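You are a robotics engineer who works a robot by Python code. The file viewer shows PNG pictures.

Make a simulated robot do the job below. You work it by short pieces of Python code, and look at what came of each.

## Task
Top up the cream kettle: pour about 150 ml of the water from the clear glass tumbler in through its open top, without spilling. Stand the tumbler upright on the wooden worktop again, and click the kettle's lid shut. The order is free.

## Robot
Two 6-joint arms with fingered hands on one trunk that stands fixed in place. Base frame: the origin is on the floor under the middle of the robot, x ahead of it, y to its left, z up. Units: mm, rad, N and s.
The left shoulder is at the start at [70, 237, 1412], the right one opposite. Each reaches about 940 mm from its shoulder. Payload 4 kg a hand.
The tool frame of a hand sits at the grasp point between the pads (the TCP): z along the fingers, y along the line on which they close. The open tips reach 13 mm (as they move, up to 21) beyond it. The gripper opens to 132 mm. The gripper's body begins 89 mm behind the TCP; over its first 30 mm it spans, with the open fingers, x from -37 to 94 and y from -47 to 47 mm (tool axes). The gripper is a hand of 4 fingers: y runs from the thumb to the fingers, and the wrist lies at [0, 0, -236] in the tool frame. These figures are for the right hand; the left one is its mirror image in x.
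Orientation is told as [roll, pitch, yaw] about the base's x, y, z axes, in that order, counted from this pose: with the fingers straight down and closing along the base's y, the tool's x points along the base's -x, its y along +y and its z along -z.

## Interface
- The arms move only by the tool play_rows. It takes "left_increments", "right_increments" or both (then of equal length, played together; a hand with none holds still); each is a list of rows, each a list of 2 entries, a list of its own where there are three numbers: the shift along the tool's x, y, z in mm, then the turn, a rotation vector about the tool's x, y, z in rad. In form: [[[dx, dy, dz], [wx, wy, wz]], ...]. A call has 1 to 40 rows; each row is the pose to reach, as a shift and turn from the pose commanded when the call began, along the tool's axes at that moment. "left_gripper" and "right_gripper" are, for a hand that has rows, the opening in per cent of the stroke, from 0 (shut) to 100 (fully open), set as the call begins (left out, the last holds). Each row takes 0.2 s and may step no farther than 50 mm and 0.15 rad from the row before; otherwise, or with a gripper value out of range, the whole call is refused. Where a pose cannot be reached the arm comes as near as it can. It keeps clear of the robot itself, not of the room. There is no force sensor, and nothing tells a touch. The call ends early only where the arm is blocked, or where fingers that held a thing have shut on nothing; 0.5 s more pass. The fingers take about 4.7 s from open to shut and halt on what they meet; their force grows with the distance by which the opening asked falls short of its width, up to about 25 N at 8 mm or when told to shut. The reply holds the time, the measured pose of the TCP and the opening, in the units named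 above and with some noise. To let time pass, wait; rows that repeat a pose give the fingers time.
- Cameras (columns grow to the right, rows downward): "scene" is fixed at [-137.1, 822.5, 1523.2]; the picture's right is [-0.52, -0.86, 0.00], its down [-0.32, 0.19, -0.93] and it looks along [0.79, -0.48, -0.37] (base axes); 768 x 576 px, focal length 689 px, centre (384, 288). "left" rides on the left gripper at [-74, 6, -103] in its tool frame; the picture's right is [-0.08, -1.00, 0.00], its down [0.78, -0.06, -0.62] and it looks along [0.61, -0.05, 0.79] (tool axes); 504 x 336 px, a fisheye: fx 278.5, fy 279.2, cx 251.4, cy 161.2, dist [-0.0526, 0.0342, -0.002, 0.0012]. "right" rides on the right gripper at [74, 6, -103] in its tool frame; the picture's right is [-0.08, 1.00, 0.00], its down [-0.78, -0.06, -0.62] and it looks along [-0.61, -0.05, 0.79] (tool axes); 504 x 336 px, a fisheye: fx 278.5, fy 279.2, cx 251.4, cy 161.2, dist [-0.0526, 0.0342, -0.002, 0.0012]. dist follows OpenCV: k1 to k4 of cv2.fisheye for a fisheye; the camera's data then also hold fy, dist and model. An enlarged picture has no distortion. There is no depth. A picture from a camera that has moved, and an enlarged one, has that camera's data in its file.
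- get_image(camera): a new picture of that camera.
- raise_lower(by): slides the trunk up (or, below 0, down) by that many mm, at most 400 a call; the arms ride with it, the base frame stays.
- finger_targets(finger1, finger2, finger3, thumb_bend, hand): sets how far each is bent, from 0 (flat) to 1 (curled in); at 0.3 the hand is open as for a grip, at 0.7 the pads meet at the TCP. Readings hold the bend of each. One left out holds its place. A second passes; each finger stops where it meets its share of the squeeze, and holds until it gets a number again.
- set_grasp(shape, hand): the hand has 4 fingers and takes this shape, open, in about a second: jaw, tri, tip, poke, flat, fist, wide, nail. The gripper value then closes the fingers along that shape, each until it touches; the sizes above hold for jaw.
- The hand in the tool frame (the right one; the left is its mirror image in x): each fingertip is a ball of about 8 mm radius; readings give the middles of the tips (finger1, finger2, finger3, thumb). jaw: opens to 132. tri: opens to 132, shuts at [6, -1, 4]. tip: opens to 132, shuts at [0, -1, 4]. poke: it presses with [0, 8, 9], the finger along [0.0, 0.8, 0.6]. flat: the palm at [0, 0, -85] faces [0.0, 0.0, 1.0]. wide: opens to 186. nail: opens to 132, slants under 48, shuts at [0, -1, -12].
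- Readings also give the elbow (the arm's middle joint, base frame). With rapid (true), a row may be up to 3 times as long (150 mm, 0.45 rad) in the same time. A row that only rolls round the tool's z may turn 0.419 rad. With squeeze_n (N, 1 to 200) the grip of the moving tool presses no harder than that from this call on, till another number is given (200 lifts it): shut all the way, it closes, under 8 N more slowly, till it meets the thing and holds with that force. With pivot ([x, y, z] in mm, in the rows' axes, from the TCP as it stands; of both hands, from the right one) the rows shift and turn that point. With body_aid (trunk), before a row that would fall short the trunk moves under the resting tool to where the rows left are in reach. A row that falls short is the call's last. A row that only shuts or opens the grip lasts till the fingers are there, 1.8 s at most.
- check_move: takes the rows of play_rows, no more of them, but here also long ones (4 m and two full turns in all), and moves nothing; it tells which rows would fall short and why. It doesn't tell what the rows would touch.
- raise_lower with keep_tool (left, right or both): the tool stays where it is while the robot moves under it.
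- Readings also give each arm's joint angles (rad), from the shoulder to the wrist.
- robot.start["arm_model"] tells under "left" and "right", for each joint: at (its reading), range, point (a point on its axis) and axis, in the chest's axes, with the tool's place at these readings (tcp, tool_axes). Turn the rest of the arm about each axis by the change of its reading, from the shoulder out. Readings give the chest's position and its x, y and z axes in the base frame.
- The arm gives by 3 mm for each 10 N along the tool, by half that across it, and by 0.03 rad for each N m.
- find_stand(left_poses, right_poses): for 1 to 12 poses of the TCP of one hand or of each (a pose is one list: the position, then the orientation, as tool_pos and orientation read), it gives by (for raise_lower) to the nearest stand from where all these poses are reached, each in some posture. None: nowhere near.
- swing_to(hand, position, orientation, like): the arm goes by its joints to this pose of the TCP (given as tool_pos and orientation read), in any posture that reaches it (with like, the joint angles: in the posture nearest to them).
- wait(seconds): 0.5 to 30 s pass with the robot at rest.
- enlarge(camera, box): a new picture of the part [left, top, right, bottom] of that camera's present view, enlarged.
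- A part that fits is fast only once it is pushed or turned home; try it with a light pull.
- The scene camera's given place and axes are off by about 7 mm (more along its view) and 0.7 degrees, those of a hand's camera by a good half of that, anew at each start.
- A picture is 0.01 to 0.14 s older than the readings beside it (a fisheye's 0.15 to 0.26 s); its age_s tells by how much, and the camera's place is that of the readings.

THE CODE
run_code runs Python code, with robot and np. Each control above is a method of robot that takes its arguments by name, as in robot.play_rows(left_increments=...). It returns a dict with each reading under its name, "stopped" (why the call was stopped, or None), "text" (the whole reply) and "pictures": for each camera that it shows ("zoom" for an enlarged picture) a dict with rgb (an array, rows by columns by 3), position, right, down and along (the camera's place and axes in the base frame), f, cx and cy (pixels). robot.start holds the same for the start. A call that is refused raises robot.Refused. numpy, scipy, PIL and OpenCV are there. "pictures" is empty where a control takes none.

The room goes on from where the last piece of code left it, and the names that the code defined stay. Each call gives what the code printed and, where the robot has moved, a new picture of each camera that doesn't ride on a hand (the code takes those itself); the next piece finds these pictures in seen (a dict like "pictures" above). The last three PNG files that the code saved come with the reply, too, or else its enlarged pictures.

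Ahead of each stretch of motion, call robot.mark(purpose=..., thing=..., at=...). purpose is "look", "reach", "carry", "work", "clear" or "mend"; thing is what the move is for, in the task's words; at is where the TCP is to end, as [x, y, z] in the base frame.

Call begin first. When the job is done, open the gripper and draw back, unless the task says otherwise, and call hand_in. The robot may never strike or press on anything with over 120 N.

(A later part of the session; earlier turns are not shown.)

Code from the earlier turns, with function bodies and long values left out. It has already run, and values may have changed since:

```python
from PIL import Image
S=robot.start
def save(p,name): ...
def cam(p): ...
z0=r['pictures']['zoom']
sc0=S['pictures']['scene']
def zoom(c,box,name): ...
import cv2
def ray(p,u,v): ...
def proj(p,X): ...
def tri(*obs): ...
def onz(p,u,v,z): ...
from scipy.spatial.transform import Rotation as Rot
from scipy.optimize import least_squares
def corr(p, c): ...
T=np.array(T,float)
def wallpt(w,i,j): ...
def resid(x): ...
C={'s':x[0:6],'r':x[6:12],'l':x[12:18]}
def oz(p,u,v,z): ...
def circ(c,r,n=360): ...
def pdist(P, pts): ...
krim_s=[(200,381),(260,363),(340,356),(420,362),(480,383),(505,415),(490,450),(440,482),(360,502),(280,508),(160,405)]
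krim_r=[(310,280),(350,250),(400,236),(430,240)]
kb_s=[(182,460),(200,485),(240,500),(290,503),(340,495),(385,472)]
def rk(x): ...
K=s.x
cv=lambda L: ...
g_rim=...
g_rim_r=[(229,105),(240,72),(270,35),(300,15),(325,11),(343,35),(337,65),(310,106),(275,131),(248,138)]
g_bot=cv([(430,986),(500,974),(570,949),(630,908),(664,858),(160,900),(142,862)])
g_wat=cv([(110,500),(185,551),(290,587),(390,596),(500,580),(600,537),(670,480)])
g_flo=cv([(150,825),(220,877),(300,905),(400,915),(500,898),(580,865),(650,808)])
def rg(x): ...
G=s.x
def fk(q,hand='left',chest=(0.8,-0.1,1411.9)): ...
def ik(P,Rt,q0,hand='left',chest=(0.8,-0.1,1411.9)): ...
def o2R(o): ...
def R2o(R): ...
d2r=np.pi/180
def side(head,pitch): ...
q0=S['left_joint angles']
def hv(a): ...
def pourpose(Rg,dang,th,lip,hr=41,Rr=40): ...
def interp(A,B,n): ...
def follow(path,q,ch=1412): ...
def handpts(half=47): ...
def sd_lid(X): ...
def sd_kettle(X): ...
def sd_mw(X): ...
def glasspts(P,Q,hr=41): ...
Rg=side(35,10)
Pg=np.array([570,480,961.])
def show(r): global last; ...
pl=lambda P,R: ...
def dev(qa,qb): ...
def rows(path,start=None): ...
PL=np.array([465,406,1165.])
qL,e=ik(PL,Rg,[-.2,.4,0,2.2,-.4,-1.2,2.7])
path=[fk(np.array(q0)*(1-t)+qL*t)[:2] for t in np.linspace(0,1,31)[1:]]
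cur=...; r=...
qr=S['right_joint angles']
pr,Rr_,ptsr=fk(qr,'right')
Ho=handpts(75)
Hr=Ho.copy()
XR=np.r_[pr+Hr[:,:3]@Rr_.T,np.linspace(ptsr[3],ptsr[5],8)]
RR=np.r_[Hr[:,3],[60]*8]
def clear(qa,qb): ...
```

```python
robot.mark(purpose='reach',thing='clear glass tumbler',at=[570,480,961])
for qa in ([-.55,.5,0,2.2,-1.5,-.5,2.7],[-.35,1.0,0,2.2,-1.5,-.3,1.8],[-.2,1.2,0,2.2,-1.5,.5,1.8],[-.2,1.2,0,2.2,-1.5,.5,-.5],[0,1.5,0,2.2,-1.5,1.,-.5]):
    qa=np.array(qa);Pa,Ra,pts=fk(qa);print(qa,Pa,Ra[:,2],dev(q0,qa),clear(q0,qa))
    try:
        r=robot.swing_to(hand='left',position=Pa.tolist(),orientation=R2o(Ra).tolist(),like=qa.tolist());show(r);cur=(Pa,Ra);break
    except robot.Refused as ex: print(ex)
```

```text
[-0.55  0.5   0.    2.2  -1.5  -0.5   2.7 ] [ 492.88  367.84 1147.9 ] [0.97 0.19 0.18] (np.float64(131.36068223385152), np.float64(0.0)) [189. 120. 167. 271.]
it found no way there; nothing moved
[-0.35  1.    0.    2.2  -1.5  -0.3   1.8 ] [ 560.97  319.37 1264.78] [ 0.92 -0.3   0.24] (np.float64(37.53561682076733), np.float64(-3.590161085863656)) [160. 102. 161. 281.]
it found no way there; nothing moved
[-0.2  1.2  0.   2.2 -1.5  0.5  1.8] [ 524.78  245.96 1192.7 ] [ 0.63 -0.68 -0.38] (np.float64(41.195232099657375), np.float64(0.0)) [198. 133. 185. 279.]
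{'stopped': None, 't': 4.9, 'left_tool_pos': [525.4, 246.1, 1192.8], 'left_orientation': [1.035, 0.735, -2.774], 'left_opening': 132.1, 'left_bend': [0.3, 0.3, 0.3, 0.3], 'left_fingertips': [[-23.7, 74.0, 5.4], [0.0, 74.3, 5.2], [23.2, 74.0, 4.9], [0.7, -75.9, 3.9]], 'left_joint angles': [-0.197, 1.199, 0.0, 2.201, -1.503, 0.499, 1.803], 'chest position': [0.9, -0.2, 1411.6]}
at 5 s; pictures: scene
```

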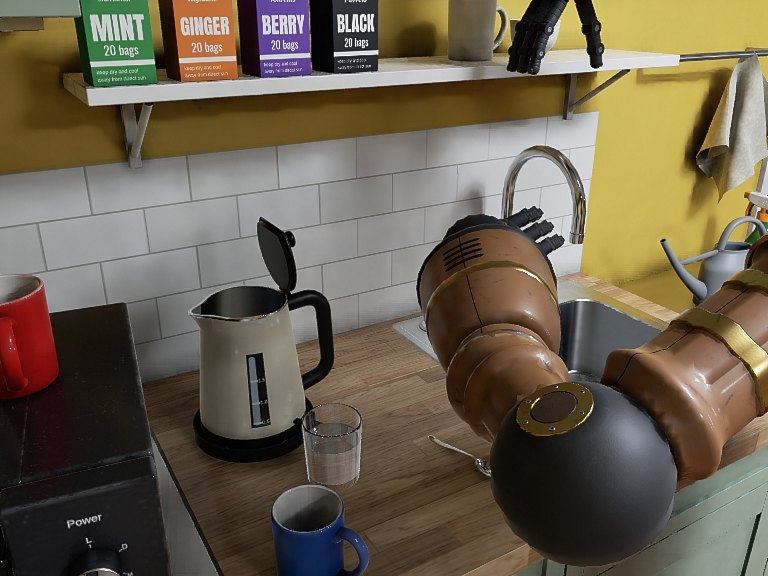

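```python
qn=np.array(last['left_joint angles'])
PL=np.array([480,400,1165.]);RL=side(30,10);qL,e=ik(PL,RL,[-.2,.4,0,2.2,-.4,-1.2,2.7]);print(qL,e)
pathA=[fk(qa*(1-t)+qL*t)[:2] for t in np.linspace(0,1,17)[1:]]
print(robot.check_move(left_increments=rows(pathA))['text'])
R2=side(-12,10)
pp=interp(pathA[-1],(Pg+[0,0,220],Rg),3);pp+=interp(pp[-1],pourpose(R2,-65,0,[728,543,1240]),8)+[pourpose(R2,-65,t,[728,543,z]) for t,z in((20,1220),(40,1195),(55,1180),(70,1170))]
print(robot.check_move(left_increments=rows(pathA+pp))['text'])
# roll test tells which wrist branch the rows end in: on the q6<0 branch q7 hits its end after ~0.5 rad one way
for sgn in(1,-1):
    t_=[(PL,RL@Rot.from_rotvec([0,0,sgn*a]).as_matrix()) for a in np.arange(.3,1.6,.3)]
    print(sgn,robot.check_move(left_increments=rows(pathA+t_))['text'])
print(follow(pp,qL))
```

```text
[-0.41  0.42  0.    2.45 -0.66 -1.03  2.54] 2.1511408204097045e-13
every row is in reach
left fingertips at the last pose, as now bent (base frame): [[451.0, 469.0, 1187.0], [447.0, 467.0, 1164.0], [444.0, 465.0, 1141.0], [521.0, 336.0, 1164.0]]
every row is in reach
left fingertips at the last pose, as now bent (base frame): [[754.0, 610.0, 1252.0], [741.0, 629.0, 1246.0], [729.0, 648.0, 1241.0], [676.0, 553.0, 1134.0]]
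1 every row is in reach
left fingertips at the last pose, as now bent (base frame): [[504.0, 394.0, 1238.0], [493.0, 413.0, 1237.0], [481.0, 433.0, 1235.0], [475.0, 391.0, 1090.0]]
-1 left hand would fall short: row 18, 19, 20, 21 (row 18: joint 6 at its end (1 is at the shoulder); short by 2.0 mm and 5.358 rad; another posture of the arm reaches the last pose; with body_aid the robot looks for a place from which the rows are in reach)
left fingertips at the last pose, as now bent (base frame): [[459.0, 421.0, 1093.0], [471.0, 401.0, 1091.0], [482.0, 381.0, 1090.0], [497.0, 404.0, 1239.0]]
[[  -0.31    0.53    0.      2.37   -0.59   -1.09    2.59    0.      4.58  416.68 1107.93  311.82  304.48 1211.35]
 [  -0.22    0.59    0.      2.28   -0.53   -1.11    2.61    0.     37.19  436.45 1115.06  345.46  325.44 1216.68]
 [  -0.12    0.62    0.      2.18   -0.48   -1.11    2.61    0.     67.26  445.87 1119.75  379.26  346.5  1222.01]
 [  -0.14    0.78    0.      2.14   -0.37   -1.      2.7     0.     66.54  489.26 1156.31  384.24  379.13 1224.26]
 [  -0.16    0.92    0.      2.07   -0.28   -0.86    2.78    0.     67.76  521.88 1193.25  391.35  412.96 1226.52]
 [  -0.16    1.03    0.      1.99   -0.21   -0.7     2.83    0.     71.23  543.15 1224.16  400.7   447.74 1228.77]
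 [  -0.15    1.09    0.      1.9    -0.13   -0.52    2.81    0.     76.93  553.95 1243.13  412.4   483.26 1231.02]
 [  -0.1     1.1     0.      1.78    0.08   -0.33    2.61    0.     85.72  556.02 1247.66  426.49  519.26 1233.26]
 [  -0.01    1.07    0.      1.65    0.77   -0.21    1.88    0.    100.03  551.41 1240.88  443.01  555.48 1235.51]
 [   0.11    1.02    0.      1.49    1.63   -0.3     0.95    0.    122.63  542.07 1229.73  461.98  591.69 1237.79]
 [   0.27    0.96    0.      1.3     1.9    -0.51    0.57    0.    155.18  529.54 1221.58  483.37  627.66 1240.05]
 [   0.3     0.99    0.      1.38    1.42   -0.63    0.77    0.    157.9   536.94 1234.78  487.97  617.81 1281.64]
 [   0.36    0.96    0.      1.45    1.02   -0.83    0.83    0.    173.02  529.65 1230.74  501.19  589.45 1310.8 ]
 [   0.43    0.89    0.      1.5     0.74   -1.01    0.77    0.    193.36  514.02 1219.18  515.85  558.02 1327.56]
 [   0.5     0.78    0.      1.53    0.47   -1.18    0.65    0.    219.82  488.87 1203.93  533.48  520.22 1339.27]]
at 5 s; pictures: scene
```

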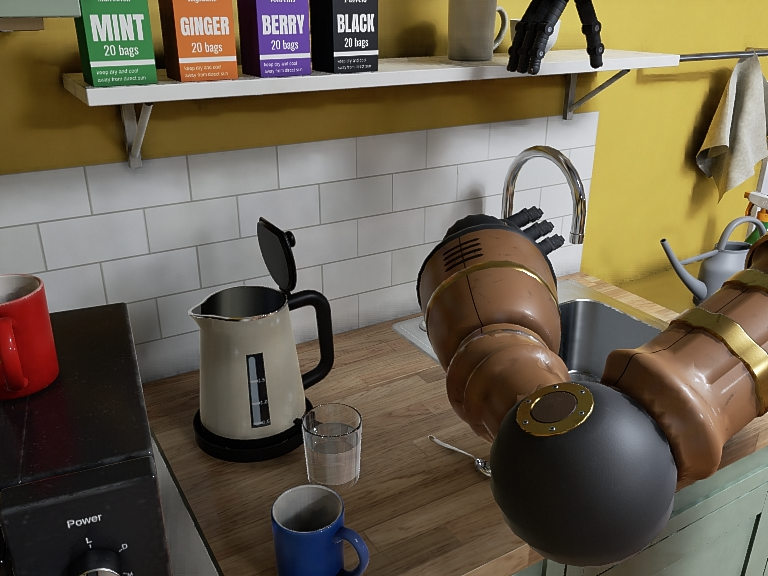

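```python
def steps(path,start=None):
    A=[start or cur]+list(path)
    return max(np.linalg.norm(b[0]-a[0]) for a,b in zip(A,A[1:])),max(Rot.from_matrix(b[1]@a[1].T).magnitude() for a,b in zip(A,A[1:]))
def play(path,**kw):
    global cur
    r=robot.play_rows(left_increments=rows(path),**kw);show(r)
    if r['stopped'] is None: cur=(np.array(path[-1][0]),np.array(path[-1][1]))
    else: print(r['text']);cur=meas()
    m=meas();print('err',m[0]-cur[0],Rot.from_matrix(m[1]@cur[1].T).as_rotvec()/d2r)
    return r
def meas(): return np.array(last['left_tool_pos']),o2R(last['left_orientation'])
def pic(c,name):
    p=robot.get_image(camera=c)['pictures'][c];globals()[name]=p
    Image.fromarray(p['rgb'].astype('uint8')).resize((p['rgb'].shape[1]*2,p['rgb'].shape[0]*2),Image.LANCZOS).save(name+'.png');return p
print(steps(pathA))
robot.mark(purpose='reach',thing='clear glass tumbler',at=[570,480,961])
if steps(pathA)[1]<.15:
    play(pathA);pic('left','L1')
```

```text
(np.float64(31.041321043197055), 0.18398414120373746)
at 5 s; pictures: none, as the robot has not moved
```

```python
pathA=[fk(qa*(1-t)+qL*t)[:2] for t in np.linspace(0,1,22)[1:]];print(steps(pathA))
t_=[(PL,RL@Rot.from_rotvec([0,0,-a]).as_matrix()) for a in (.3,.6)]
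txt=robot.check_move(left_increments=rows(pathA+t_))['text'];print(txt)
if 'row 23 (' in txt and 'row 22' not in txt:
    play(pathA);pic('left','L1')
```

```text
(np.float64(23.786716537284256), 0.1401923357940854)
left hand would fall short: row 23 (row 23: joint 6 at its end (1 is at the shoulder); short by 1.0 mm and 5.358 rad; another posture of the arm reaches the last pose; with body_aid the robot looks for a place from which the rows are in reach)
left fingertips at the last pose, as now bent (base frame): [[444.0, 465.0, 1142.0], [447.0, 452.0, 1123.0], [451.0, 439.0, 1104.0], [521.0, 351.0, 1207.0]]
{'stopped': None, 't': 10.2, 'left_tool_pos': [481.2, 401.5, 1162.7], 'left_orientation': [-0.015, -1.399, 0.535], 'left_opening': 132.1, 'left_bend': [0.3, 0.3, 0.3, 0.3], 'left_fingertips': [[-23.7, 74.0, 5.4], [0.0, 74.3, 5.2], [23.2, 74.0, 4.9], [0.7, -75.9, 3.9]], 'left_joint angles': [-0.412, 0.417, 0.0, 2.445, -0.661, -1.019, 2.543], 'chest position': [0.6, -0.4, 1411.7]}
err [ 1.2  1.5 -2.3] [-0.05 -0.21 -0.19]
at 10 s; pictures: scene, L1.png
```

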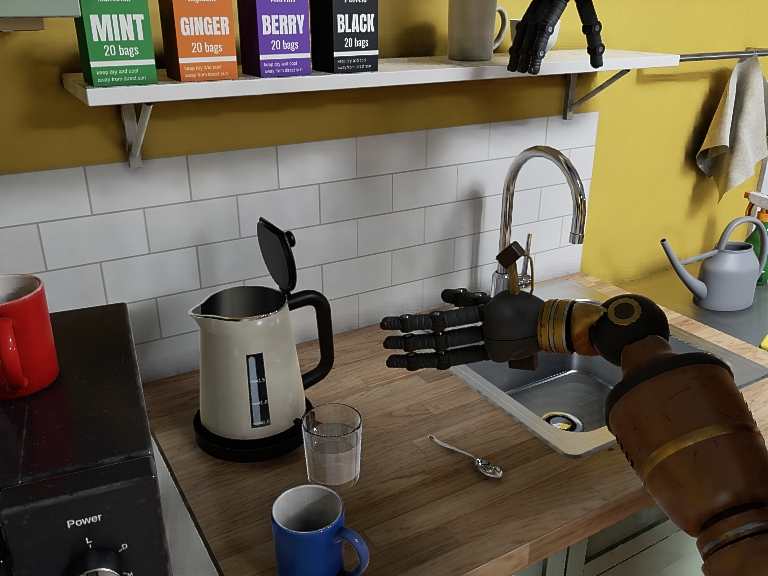

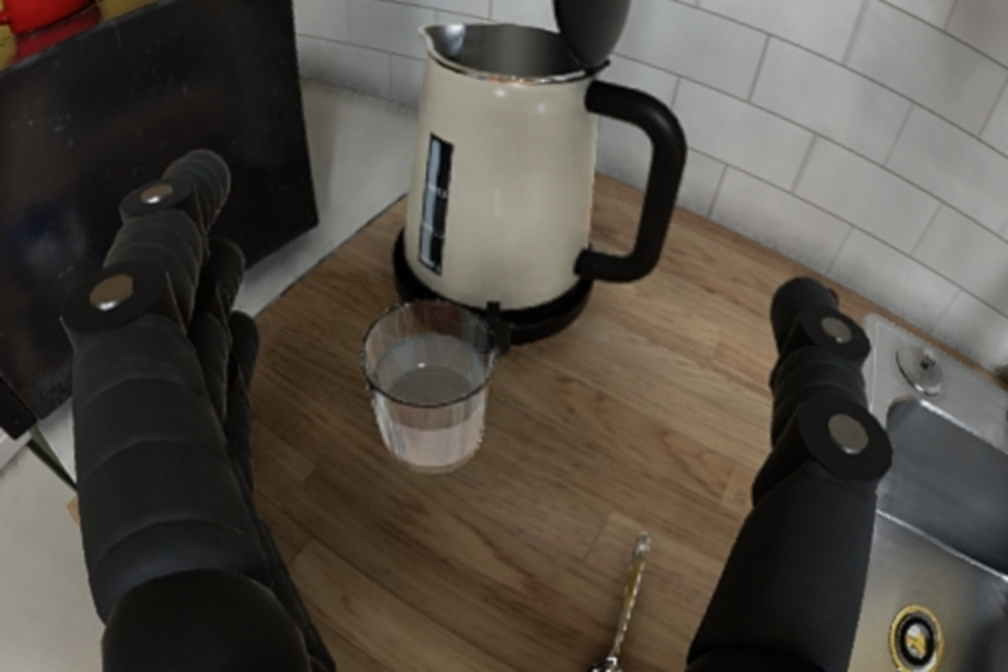

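```python
M1=meas()
zoom('left',[160,135,272,247],'L1g');zoom('left',[180,0,350,90],'L1k');zoom('scene',[370,230,570,380],'zh1')
```

```text
L1g (504, 504, 3) {'position': [401.4, 361.8, 1254.0], 'right': [0.5084, -0.8574, 0.079], 'down': [-0.6108, -0.4238, -0.6689], 'along': [0.607, 0.2918, -0.7392], 'f': 1163.5, 'cx': 414.4, 'cy': 114.9, 'age_s': 0.169, 'rgb': None}
L1k (504, 504, 3) {'position': [401.4, 361.8, 1254.0], 'right': [0.5084, -0.8574, 0.079], 'down': [-0.6108, -0.4238, -0.6689], 'along': [0.607, 0.2918, -0.7392], 'f': 686.3, 'cx': 208.1, 'cy': 582.7, 'age_s': 0.169, 'rgb': None}
zh1 (576, 768, 3) {'position': [-137.1, 822.5, 1523.2], 'right': [-0.5158, -0.8567, 0.0], 'down': [-0.321, 0.1933, -0.9271], 'along': [0.7943, -0.4782, -0.3747], 'f': 2646.6, 'cx': 53.8, 'cy': 222.7, 'age_s': 0.063, 'rgb': None}
at 10 s; pictures: L1g.png, L1k.png, zh1.png
```

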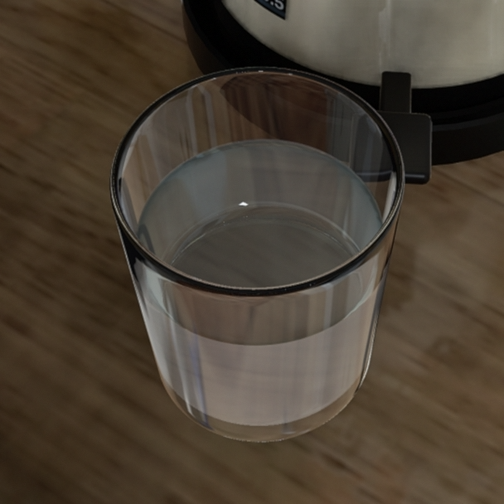

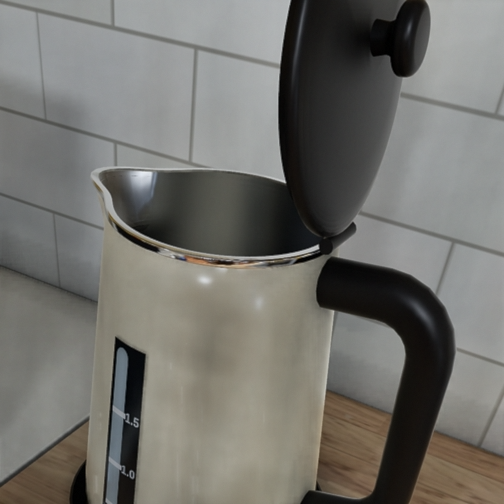

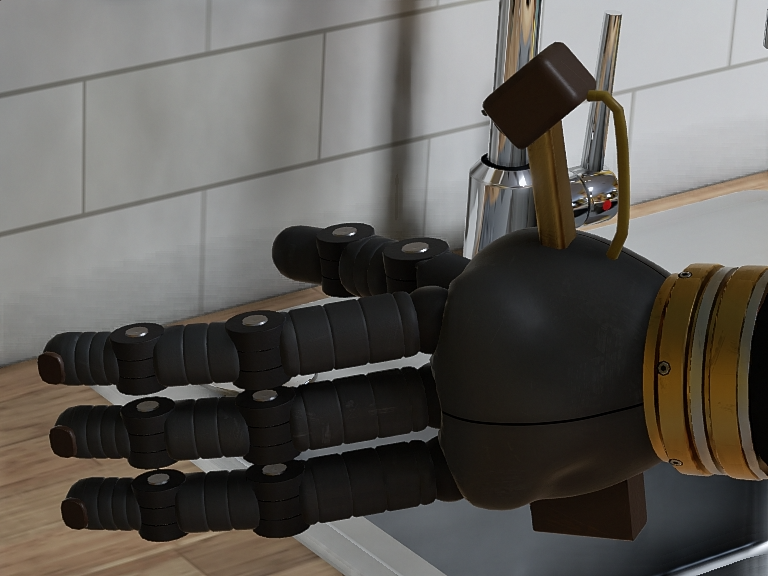

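```python
zoom('left',[250,230,356,336],'L1s');zoom('left',[400,140,504,336],'L1p');zoom('scene',[225,345,300,435],'gauge0')
```

```text
L1s (504, 504, 3) {'position': [401.4, 361.8, 1254.0], 'right': [0.5084, -0.8574, 0.079], 'down': [-0.6108, -0.4238, -0.6689], 'along': [0.607, 0.2918, -0.7392], 'f': 938.4, 'cx': 32.5, 'cy': -237.1, 'age_s': 0.169, 'rgb': None}
L1p (504, 504, 3) {'position': [401.4, 361.8, 1254.0], 'right': [0.5084, -0.8574, 0.079], 'down': [-0.6108, -0.4238, -0.6689], 'along': [0.607, 0.2918, -0.7392], 'f': 394.9, 'cx': -200.2, 'cy': 43.8, 'age_s': 0.169, 'rgb': None}
gauge0 (576, 768, 3) {'position': [-137.1, 822.5, 1523.2], 'right': [-0.5158, -0.8567, 0.0], 'down': [-0.321, 0.1933, -0.9271], 'along': [0.7943, -0.4782, -0.3747], 'f': 4411.1, 'cx': 1161.6, 'cy': -364.8, 'age_s': 0.063, 'rgb': None}
at 10 s; pictures: L1s.png, L1p.png, gauge0.png
```

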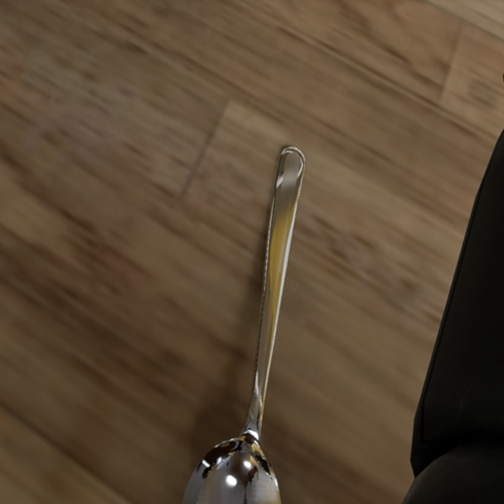

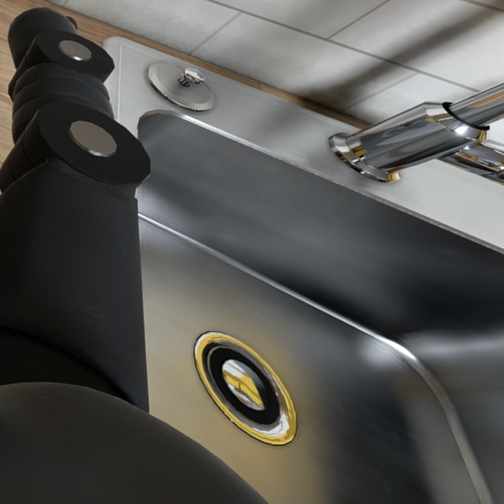

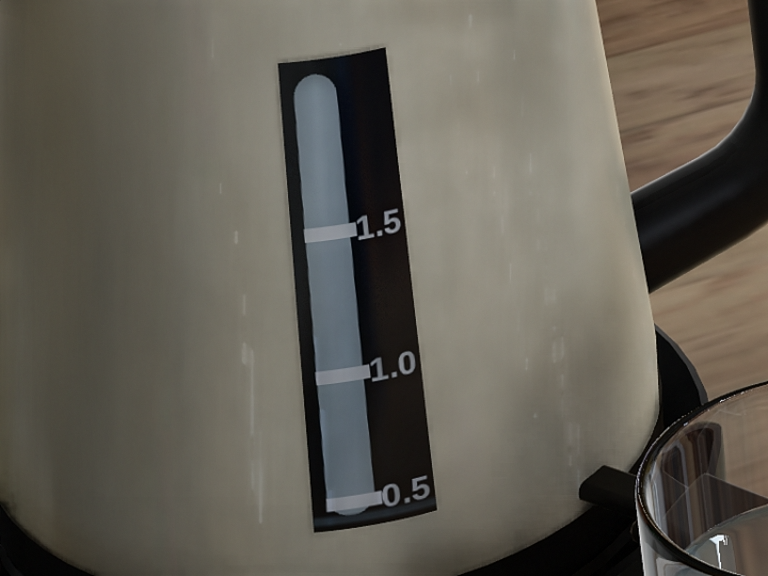

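```python
F={'plugk':[('s',zs2,209,99),('r',zr2,352,376),('l',L1p,193,75)],'plug':[('s',zs2,208,124),('r',zr2,351,367),('l',L1p,182,86)],'drain':[('s',zs2,552,393),('r',zr2,163,115),('l',L1p,245,386)],
'spoon':[('s',zs2,190,429),('r',zr,34,118),('l',L1s,293,147)],'lidn':[('s',zk,494,119),('r',zr,494,299)],'lidf':[('s',zk,391,53),('r',zr,394,417)],
'sw1':[('s',zg,180,146),('r',zr,189,212),('l',L1g,410,73)],'sw2':[('s',zg,159,165),('l',L1g,383,72)],'sw3':[('r',zr,177,172),('l',L1g,431,180)],'sw4':[('r',zr,180,200),('l',L1g,431,114)],
'ga1':[('s',gauge0,278,63),('l',L1k,115,336)],'ga2':[('s',gauge0,386,47),('l',L1k,146,353)],'ga3':[('s',gauge0,437,511),('l',L1g,285,20)],
'wood1':[('s',zs2,143,441),('l',L1s,230,100)],'spout':[('s',zk,63,477),('l',L1k,91,174)],'hinge':[('s',zk,512,392),('l',L1k,326,246)],
'mw':[('s',zm,279,357),('l',zl3,190,266)],'mug':[('s',sc0,307,508),('l',zl2,221,118)]}
HT=[('s',zh1,M1[0]+M1[1]@np.array(t),uv) for t,uv in(([-23,74,5],(65,357)),([0,74,5],(76,430)),([23,74,5],(88,503)),([0,-76,4],(298,253)))]
CG=[('rim','s',zg,g_rim),('rim','r',zr,g_rim_r),('bot','s',zg,g_bot[:4]),('wat','s',zg,g_wat[1:-1]),('flo','s',zg,g_flo[1:-1]),
('rim','l',L1g,[(110,185),(120,143),(150,105),(200,76),(258,67),(320,78),(370,108),(398,150),(405,185),(392,230),(350,270),(300,291),(255,296),(200,288),(150,261),(120,225)]),
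('wat','l',L1g,[(200,335),(255,345),(310,335)]),('flo','l',L1g,[(220,420),(260,426),(300,419)]),('bot','l',L1g,[(215,434),(260,442),(305,434),(340,412)])]
SIL=[('s',zg,cv([(79,380),(95,490),(111,620),(126,760),(695,400),(689,520),(681,650),(675,770)])),('l',L1g,[(126,260),(140,310),(155,360),(391,260),(378,320)])]
CK=[('s',zk,krim_s),('r',zr,krim_r),('l',L1k,[(130,234),(170,252),(220,261),(270,260),(310,250),(220,170),(260,175)])]
def silh(p,cx,cy,z0_,R0_,z1,R1,pts):
    out=[]
    for u,v in pts:
        o,d=ray(p,u,v);t=np.linspace(-60,60,241)+((np.array([cx,cy])-o[:2])@d[:2])/(d[:2]@d[:2]);X=o+t[:,None]*d
        out.append((np.hypot(X[:,0]-cx,X[:,1]-cy)-(R0_+(R1-R0_)*(X[:,2]-z0_)/(z1-z0_))).min())
    return np.array(out)
def resid(x,verbose=False):
    C={'s':x[0:6],'r':x[6:12],'l':x[12:18]};w=x[18:24];zt,xf=x[24:26];g=x[26:34];k=x[34:39];P=x[39:].reshape(-1,3)
    sg=lambda c,p:p['f']*(.0008 if c=='s' else .0025)
    r=[x[0:3]/[4,4,7],x[3:6]/.008,x[6:9]/2.5,x[9:12]/.006,x[12:15]/2.5,x[15:18]/.006]
    r.append(((proj(corr(sc0,C['s']),wallpt(w,T[:,0],T[:,1]))-T[:,2:]/2)/.7).ravel())
    for X,(kk,ob) in zip(P,F.items()):
        for c,p,u,v in ob:
            r.append((proj(corr(p,C[c]),X)[0]-[u,v])/sg(c,p)/1.3)
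            if verbose and np.abs(r[-1]).max()>1.5: print(kk,c,r[-1])
        if kk.startswith('wood'): r.append([(X[2]-zt)/.3])
    for c,p,X,uv in HT: r.append((proj(corr(p,C[c]),X)[0]-uv)/7)
    n=np.array([np.cos(w[1]),np.sin(w[1]),0])
    for c,p,u,v in [('r',zr2,5,440),('r',zr2,500,423),('r',zr,207,424),('s',zs2,0,131),('s',zs2,340,45),('s',z0,85,351)]:
        r.append([((oz(corr(p,C[c]),u,v,zt)-[w[0],400,0])@n)/3])
    for c,p,u,v in [('l',zl2,167,252),('l',zl2,503,280),('s',sc0,529,544)]:
        r.append([((oz(corr(p,C[c]),u,v,zt)-[xf,400,0])@n)/3])
    cx,cy,zr_,R,Rb,Rb2,zw,zf=g;Rz=lambda z:Rb+(R-Rb)*(z-zt)/(zr_-zt)
    for kind,c,p,pts in CG:
        z,rr={'rim':(zr_,R),'bot':(zt,Rb2),'wat':(zw,Rz(zw)-1.2),'flo':(zf,Rz(zf)-1.2)}[kind]
        r.append(pdist(proj(corr(p,C[c]),circ([cx,cy,z],rr,120)),pts)/sg(c,p))
        if verbose: print(kind,c,r[-1].round(1))
    for c,p,pts in SIL:
        r.append(silh(corr(p,C[c]),cx,cy,zt,Rb,zr_,R,pts)/.7)
        if verbose: print('sil',c,r[-1].round(1))
    for c,p,pts in CK: r.append(pdist(proj(corr(p,C[c]),circ(k[:3],k[3],120)),pts)/sg(c,p)/1.5)
    r.append(pdist(proj(corr(z0,C['s']),circ([k[0],k[1],zt],k[4],120)),kb_s)/2)
    return np.concatenate(r)
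def BA():
    global C,G,K,ZT,FP,xs
    x0=np.r_[C['s'],C['r'],C['l'],948,-.01,682,1293,150,75,916,332,570,480,1002,40,36,35,975,924,734,529,1123,60,92,np.concatenate([tri(*[o[1:] for o in ob])[0] for ob in F.values()])]
    s=least_squares(resid,x0,x_scale='jac',max_nfev=15);x=xs=s.x;sd=np.sqrt(np.diag(np.linalg.inv(s.jac.T@s.jac)))
    resid(x,True);C={'s':x[0:6],'r':x[6:12],'l':x[12:18]};G=x[26:34];K=x[34:39];ZT=x[24];FP=dict(zip(F,x[39:].reshape(-1,3)))
    with np.printoptions(precision=4):print(s.cost*2,len(s.fun));print(x[:18].reshape(3,6))
    print('wall',x[18:26],sd[24]);print('G',G,sd[26:34]);print('K',K,sd[34:39])
    for k,X in FP.items():print(k,X.round(1))
BA()
```

```text
spout s [0.3  1.86]
spout l [ 0.75 -1.93]
rim s [-0.3  0.1 -0.1 -0.1 -0.4 -0.2  0.2  0.4  0.1 -1.2 -0.1  0.3  0.7  0.8 -0.1 -0. ]
rim r [-0.1 -0.2  0.9  1.   0.5 -0.2 -0.2  0.3  1.9  0.4]
bot s [ 0.1 -0.1 -0.6 -0.8]
wat s [ 0.2  0.2 -0.1 -0.2 -0.2]
flo s [-0.   0.2  0.   0.2  0. ]
rim l [ 0.1  0.1 -0.2 -0.6 -0.2  0.2  0.4  0.4 -0.4 -1.1 -0.6 -0.5 -0.2 -0.1  0.3  0.2]
wat l [-0.   0.   0.1]
flo l [-0.4 -0.3 -0.2]
bot l [0.2 0.5 0.3 0.4]
sil s [ 1.   0.3 -0.   0.1  0.3  0.1 -0.4 -0.5]
sil l [ 0.4  0.3 -0.2  0.3 -0.4]
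128.66826094805953 305
[[-3.4889  3.0675 -1.9122 -0.0183 -0.0022 -0.0027]
 [ 0.2947  0.0837 -1.2722  0.0031  0.0026 -0.0041]
 [-0.3766  1.1557  4.1    -0.0032 -0.0041 -0.0002]]
wall [ 947.66   -0.01  690.7  1288.89  151.5    75.92  908.51  329.91] 2.1044403217023584
G [564.48 486.83 999.08  40.    35.74  35.61 970.72 919.66] [1.24 1.24 1.55 0.23 0.38 0.76 1.7  1.92]
K [ 730.3   537.24 1119.37   59.68   90.5 ] [1.73 1.63 1.3  0.7  1.24]
plugk [876.8  98.7 930.3]
plug [875.9  98.  911.5]
drain [674.5 -71.7 735.1]
spoon [573.1 321.7 907.6]
lidn [ 688.2  488.8 1228.4]
lidf [ 769.   489.8 1227.7]
sw1 [665.7 494.6 946.5]
sw2 [661.4 503.4 946. ]
sw3 [627.7 463.5 946.8]
sw4 [652.9 478.2 947.2]
ga1 [ 670.3  562.4 1068.6]
ga2 [ 665.5  539.9 1068.8]
ga3 [653.1 540.7 957.9]
wood1 [576.4 349.5 908.5]
spout [ 730.4  619.2 1119.6]
hinge [ 717.   475.4 1123. ]
mw [ 359.1  749.9 1172.9]
mug [ 423.8  588.8 1000.1]
at 10 s; pictures: none, as the robot has not moved
```

```python
print('mug handle',oz(corr(zl2,C['l']),300,243,975))
Rg=side(32,13);Pg=np.array([G[0],G[1],957.])-5*hv(32)
pre=Pg-95*hv(32)+[0,0,18]
print(follow([(pre,Rg),(Pg,Rg),(Pg+[0,0,220],Rg)],qL,1332))
robot.mark(purpose='reach',thing='clear glass tumbler',at=Pg.round().tolist())
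r=robot.raise_lower(by=-80);show(r);cur=(cur[0]+[0,0,-80],cur[1]);print(r['right_tool_pos'])
def ease(A,B,n):
    rv=Rot.from_matrix(B[1]@A[1].T).as_rotvec()
    return [(A[0]+(B[0]-A[0])*t,Rot.from_rotvec(rv*t).as_matrix()@A[1]) for t in (1-np.cos(np.linspace(0,np.pi,n+1)[1:]))/2]
path=ease(cur,(pre,Rg),6)
txt=robot.check_move(left_increments=rows(path+[(Pg,Rg)]))['text'];print(txt)
if txt.startswith('every') and np.linalg.norm(meas()[0]-cur[0])<6:
    play(path);M2=meas();pic('left','L2')
```

```text
mug handle [356.64 552.17 975.  ]
[[  -0.47    0.41    0.      2.18   -0.81   -0.85    2.8     0.    -51.98  379.54 1025.71  284.3   311.82 1028.14]
 [  -0.24    0.48    0.      1.92   -0.7    -0.77    2.8     0.     24.16  401.68 1016.06  364.87  362.16 1010.14]
 [  -0.08    1.02    0.      2.32   -0.14   -1.31    2.75    0.     85.99  541.44 1142.03  364.87  362.16 1230.14]]
{'stopped': None, 't': 11.7, 'left_tool_pos': [482.1, 399.9, 1084.6], 'left_orientation': [-0.006, -1.401, 0.525], 'left_opening': 132.1, 'left_bend': [0.3, 0.3, 0.3, 0.3], 'left_fingertips': [[-23.7, 74.0, 5.4], [0.0, 74.3, 5.2], [23.2, 74.0, 4.9], [0.7, -75.9, 3.9]], 'left_joint angles': [-0.41, 0.417, 0.0, 2.445, -0.663, -1.019, 2.539], 'chest position': [-0.0, -0.3, 1331.9]}
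[665.5, 36.6, 1350.8]
every row is in reach
left fingertips at the last pose, as now bent (base frame): [[531.0, 552.0, 977.0], [526.0, 549.0, 955.0], [522.0, 547.0, 933.0], [605.0, 422.0, 955.0]]
{'stopped': None, 't': 13.5, 'left_tool_pos': [481.0, 433.3, 973.1], 'left_orientation': [0.015, -1.346, 0.541], 'left_opening': 132.1, 'left_bend': [0.3, 0.3, 0.3, 0.3], 'left_fingertips': [[-23.7, 74.0, 5.4], [0.0, 74.3, 5.2], [23.2, 74.0, 4.9], [0.7, -75.9, 3.9]], 'left_joint angles': [-0.473, 0.407, 0.0, 2.178, -0.817, -0.843, 2.801], 'chest position': [0.2, -0.2, 1331.9]}
err [ 1.32 -0.54 -1.9 ] [ 0.23 -0.   -0.17]
at 13 s; pictures: scene, L2.png
```

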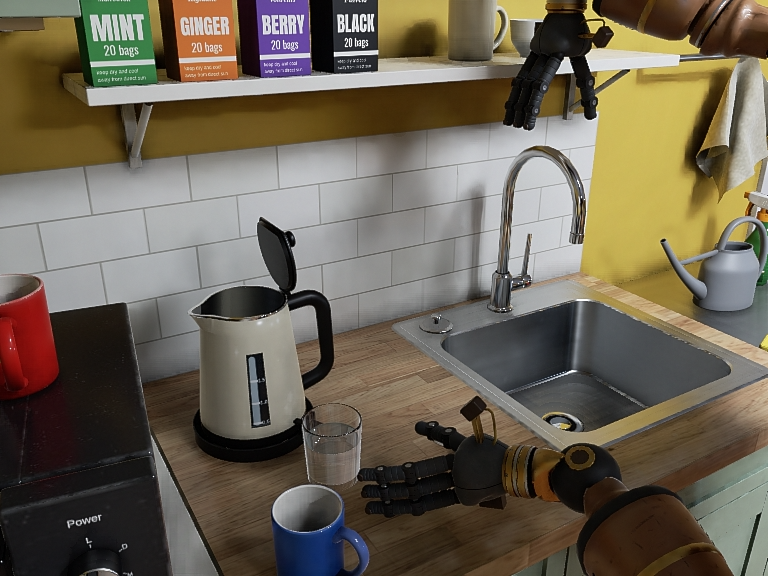

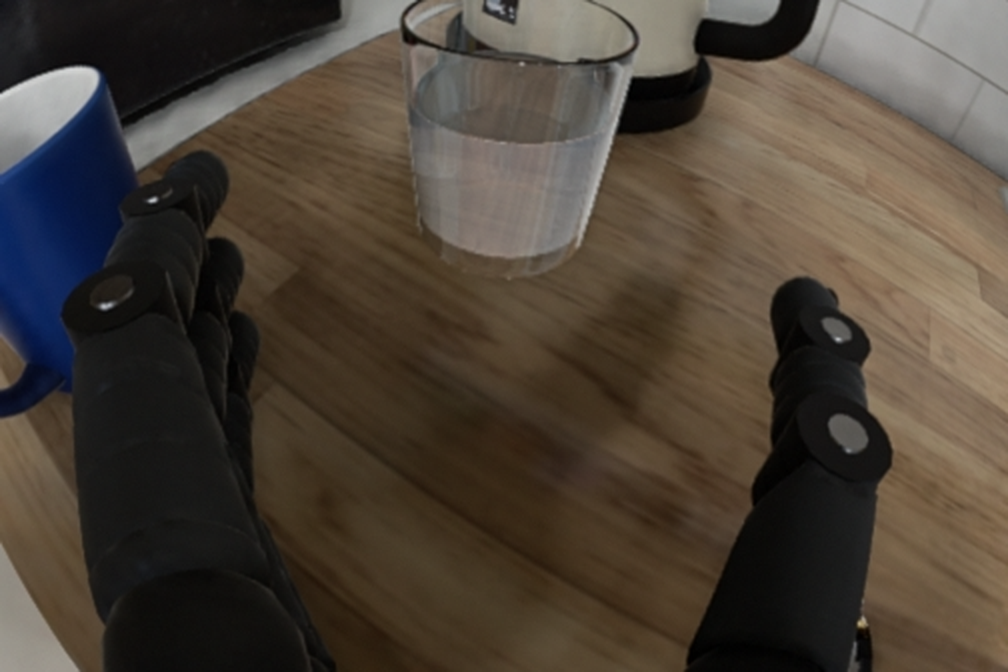

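```python
zoom('left',[180,0,340,140],'L2g')
def overlay(p,curves,name,sc=2):
    im=cv2.resize(p['rgb'].astype('uint8'),None,fx=sc,fy=sc,interpolation=cv2.INTER_CUBIC)
    for X,col in curves:
        for u,v in proj(p,X):
            if abs(u)<5000 and abs(v)<5000: cv2.circle(im,(int(round(u*sc)),int(round(v*sc))),1,col,-1)
    Image.fromarray(im).save(name+'.png')
def gcurves():
    cx,cy,zr_,R,Rb,Rb2,zw,zf=G;Rz=lambda z:Rb+(R-Rb)*(z-ZT)/(zr_-ZT)
    return [(circ([cx,cy,zr_],R,50),(255,0,0)),(circ([cx,cy,ZT],Rb2,50),(255,0,0)),(circ([cx,cy,zw],Rz(zw)-1.2,50),(0,255,0)),(circ([cx,cy,zf],Rz(zf)-1.2,50),(255,255,0))]
overlay(corr(L2g,C['l']),gcurves(),'ov')
zoom('scene',[296,398,372,455],'zg3')
```

```text
L2g (504, 504, 3) {'position': [406.8, 394.7, 1068.3], 'right': [0.5428, -0.8368, 0.0718], 'down': [-0.6269, -0.4605, -0.6284], 'along': [0.5589, 0.2961, -0.7746], 'f': 734.1, 'cx': 222.7, 'cy': 534.6, 'age_s': 0.164, 'rgb': None}
zg3 (576, 768, 3) {'position': [-137.1, 822.5, 1523.2], 'right': [-0.5158, -0.8567, 0.0], 'down': [-0.321, 0.1933, -0.9271], 'along': [0.7943, -0.4782, -0.3747], 'f': 6964.8, 'cx': 889.3, 'cy': -1111.6, 'age_s': 0.058, 'rgb': None}
at 13 s; pictures: L2g.png, ov.png, zg3.png
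```

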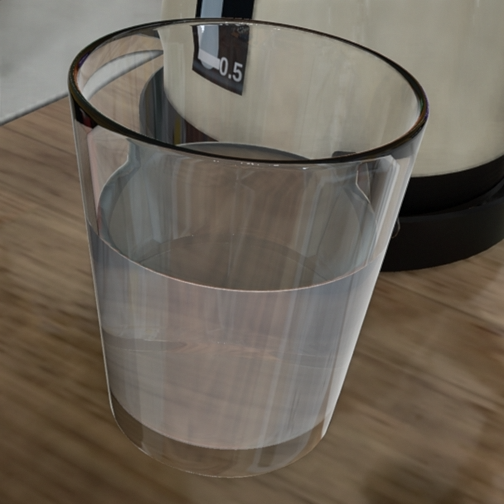

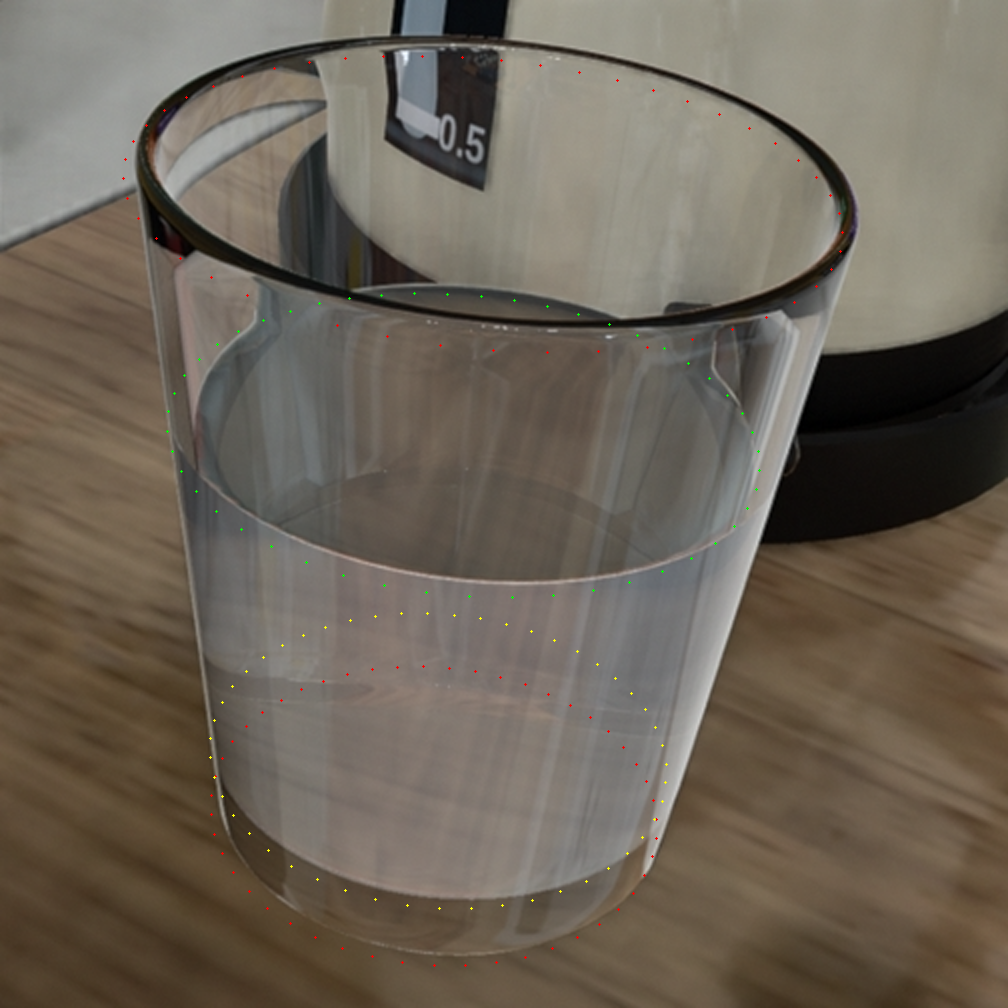

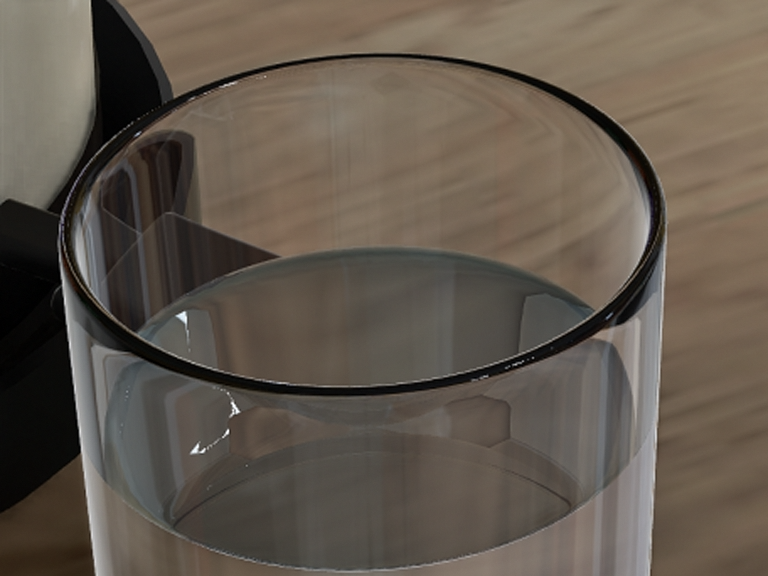

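```python
h2=lambda L:[(u/2,v/2) for u,v in L]
CG+=[('rim','l',L2g,h2([(136,165),(165,100),(260,54),(420,38),(600,55),(750,104),(830,160),(857,220),(820,280),(700,320),(560,327),(400,313),(260,278),(165,220)])),
('wat','l',L2g,h2([(280,528),(400,568),(530,582),(650,568)])),('flo','l',L2g,h2([(300,858),(380,887),(470,898),(570,885)])),('bot','l',L2g,h2([(300,918),(380,947),(460,955),(550,940),(620,903)]))]
SIL+=[('l',L2g,h2([(152,300),(174,450),(196,600),(216,750),(838,300),(793,450),(743,600),(692,750)]))]
F['ga3'].append(('l',L2g,242,95))
BA()
```

```text
spout s [0.32 2.03]
spout l [ 0.83 -2.09]
rim s [-0.3  0.  -0.2 -0.2 -0.4 -0.3  0.2  0.5  0.2 -1.1 -0.1  0.3  0.6  0.7 -0.1  0. ]
rim r [-0.3 -0.3  0.8  0.9  0.4 -0.3 -0.2  0.3  1.8  0.4]
bot s [-0.1 -0.3 -0.7 -0.9]
wat s [ 0.2  0.2 -0.2 -0.2 -0.2]
flo s [-0.   0.3  0.1  0.3  0.1]
rim l [-0.1 -0.  -0.2 -0.5 -0.1  0.4  0.7  0.8  0.  -0.6 -0.4 -0.4 -0.2 -0.2  0.1 -0. ]
wat l [-0.1  0.1  0.3]
flo l [-0.3 -0.2 -0.1]
bot l [0.2 0.5 0.3 0.3]
rim l [ 0.4  0.7 -0.4 -0.2 -0.7 -0.4  0.3  0.6 -0.3  0.4  1.2  0.3 -1.4 -1.2]
wat l [ 0.3  0.5 -0.  -0.8]
flo l [-0.4  0.4  0.3 -0.8]
bot l [-0.7 -0.1  0.3  0.6  0.4]
sil s [ 1.1  0.5  0.2  0.4  0.3  0.2 -0.2 -0.3]
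sil l [ 0.5  0.4 -0.1  0.1 -0.3]
sil l [-0.1 -0.5 -1.1 -1.3  0.3  0.9  0.6  0.1]
149.77839437737 342
[[-3.4264  4.3473  4.4479 -0.0166 -0.0018 -0.0021]
 [ 1.4317 -1.1874 -0.4082  0.0028  0.0039 -0.0041]
 [-1.7964  1.2618  5.1514 -0.001   0.0001 -0.0013]]
wall [ 945.3    -0.01  688.05 1288.84  150.54   75.35  911.19  331.02] 1.5135442971566773
G [ 564.09  486.05 1001.06   39.72   35.19   35.05  972.89  922.04] [1.09 1.18 1.13 0.16 0.28 0.64 1.19 1.3 ]
K [ 728.82  536.15 1120.4    59.4    89.56] [1.42 1.51 1.19 0.66 1.15]
plugk [874.6 100.2 933.4]
plug [873.7  99.5 914.7]
drain [673.8 -69.  739.3]
spoon [572.9 322.2 910.1]
lidn [ 686.9  488.  1228.8]
lidf [ 767.2  488.9 1228.2]
sw1 [664.6 493.7 949.1]
sw2 [660.2 502.4 948.6]
sw3 [627.1 463.1 948.9]
sw4 [652.  477.6 949.5]
ga1 [ 668.7  561.  1070.2]
ga2 [ 663.8  538.8 1070.4]
ga3 [652.3 539.3 960.6]
wood1 [576.1 349.9 911.2]
spout [ 728.2  617.4 1120.7]
hinge [ 714.6  474.9 1124.4]
mw [ 358.7  747.5 1174.1]
mug [ 423.7  587.7 1002.6]
at 13 s; pictures: none, as the robot has not moved
```

```python
cur=(cur[0]+[1.3,0,-1.6],cur[1])
Pg=np.array([G[0],G[1],958.5])-5*hv(32)+hv(122)*1
robot.mark(purpose='reach',thing='clear glass tumbler',at=Pg.round().tolist())
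play(ease(cur,(Pg,Rg),7),left_gripper=76)
M3=meas();pic('left','L3');zoom('scene',[270,360,450,520],'zh3')
if np.linalg.norm(M3[0]-Pg)<4:
    play([cur],left_gripper=0,squeeze_n=22)
    M4=meas();pic('left','L4');zoom('scene',[270,360,450,520],'zh4')
```

```text
{'stopped': None, 't': 15.3, 'left_tool_pos': [558.1, 484.1, 960.3], 'left_orientation': [0.016, -1.347, 0.544], 'left_opening': 99.2, 'left_bend': [0.4, 0.4, 0.4, 0.41], 'left_fingertips': [[-23.3, 57.5, 5.7], [-0.9, 58.0, 5.5], [23.0, 57.8, 5.7], [0.6, -60.4, 3.9]], 'left_joint angles': [-0.251, 0.487, 0.0, 1.929, -0.7, -0.775, 2.8], 'chest position': [0.1, -0.2, 1331.9]}
err [-1.22 -0.15  1.8 ] [ 0.27 -0.04  0.06]
zh3 (576, 768, 3) {'position': [-137.1, 822.5, 1523.2], 'right': [-0.5158, -0.8567, 0.0], 'down': [-0.321, 0.1933, -0.9271], 'along': [0.7943, -0.4782, -0.3747], 'f': 2481.2, 'cx': 470.4, 'cy': -259.2, 'age_s': 0.109, 'rgb': None}
{'stopped': None, 't': 17.8, 'left_tool_pos': [558.2, 484.1, 960.1], 'left_orientation': [0.018, -1.345, 0.539], 'left_opening': 68.3, 'left_bend': [0.49, 0.5, 0.51, 0.48], 'left_fingertips': [[-23.5, 42.8, 4.7], [0.4, 41.7, 5.9], [22.7, 39.5, 4.9], [-0.2, -45.7, 4.6]], 'left_joint angles': [-0.251, 0.485, 0.0, 1.929, -0.702, -0.775, 2.8], 'chest position': [0.3, -0.2, 1331.9]}
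err [-1.12 -0.15  1.6 ] [ 0.23  0.07 -0.11]
zh4 (576, 768, 3) {'position': [-137.1, 822.5, 1523.2], 'right': [-0.5158, -0.8567, 0.0], 'down': [-0.321, 0.1933, -0.9271], 'along': [0.7943, -0.4782, -0.3747], 'f': 2481.2, 'cx': 470.4, 'cy': -259.2, 'age_s': 0.094, 'rgb': None}
at 18 s; pictures: scene, zh3.png, L4.png, zh4.png
```

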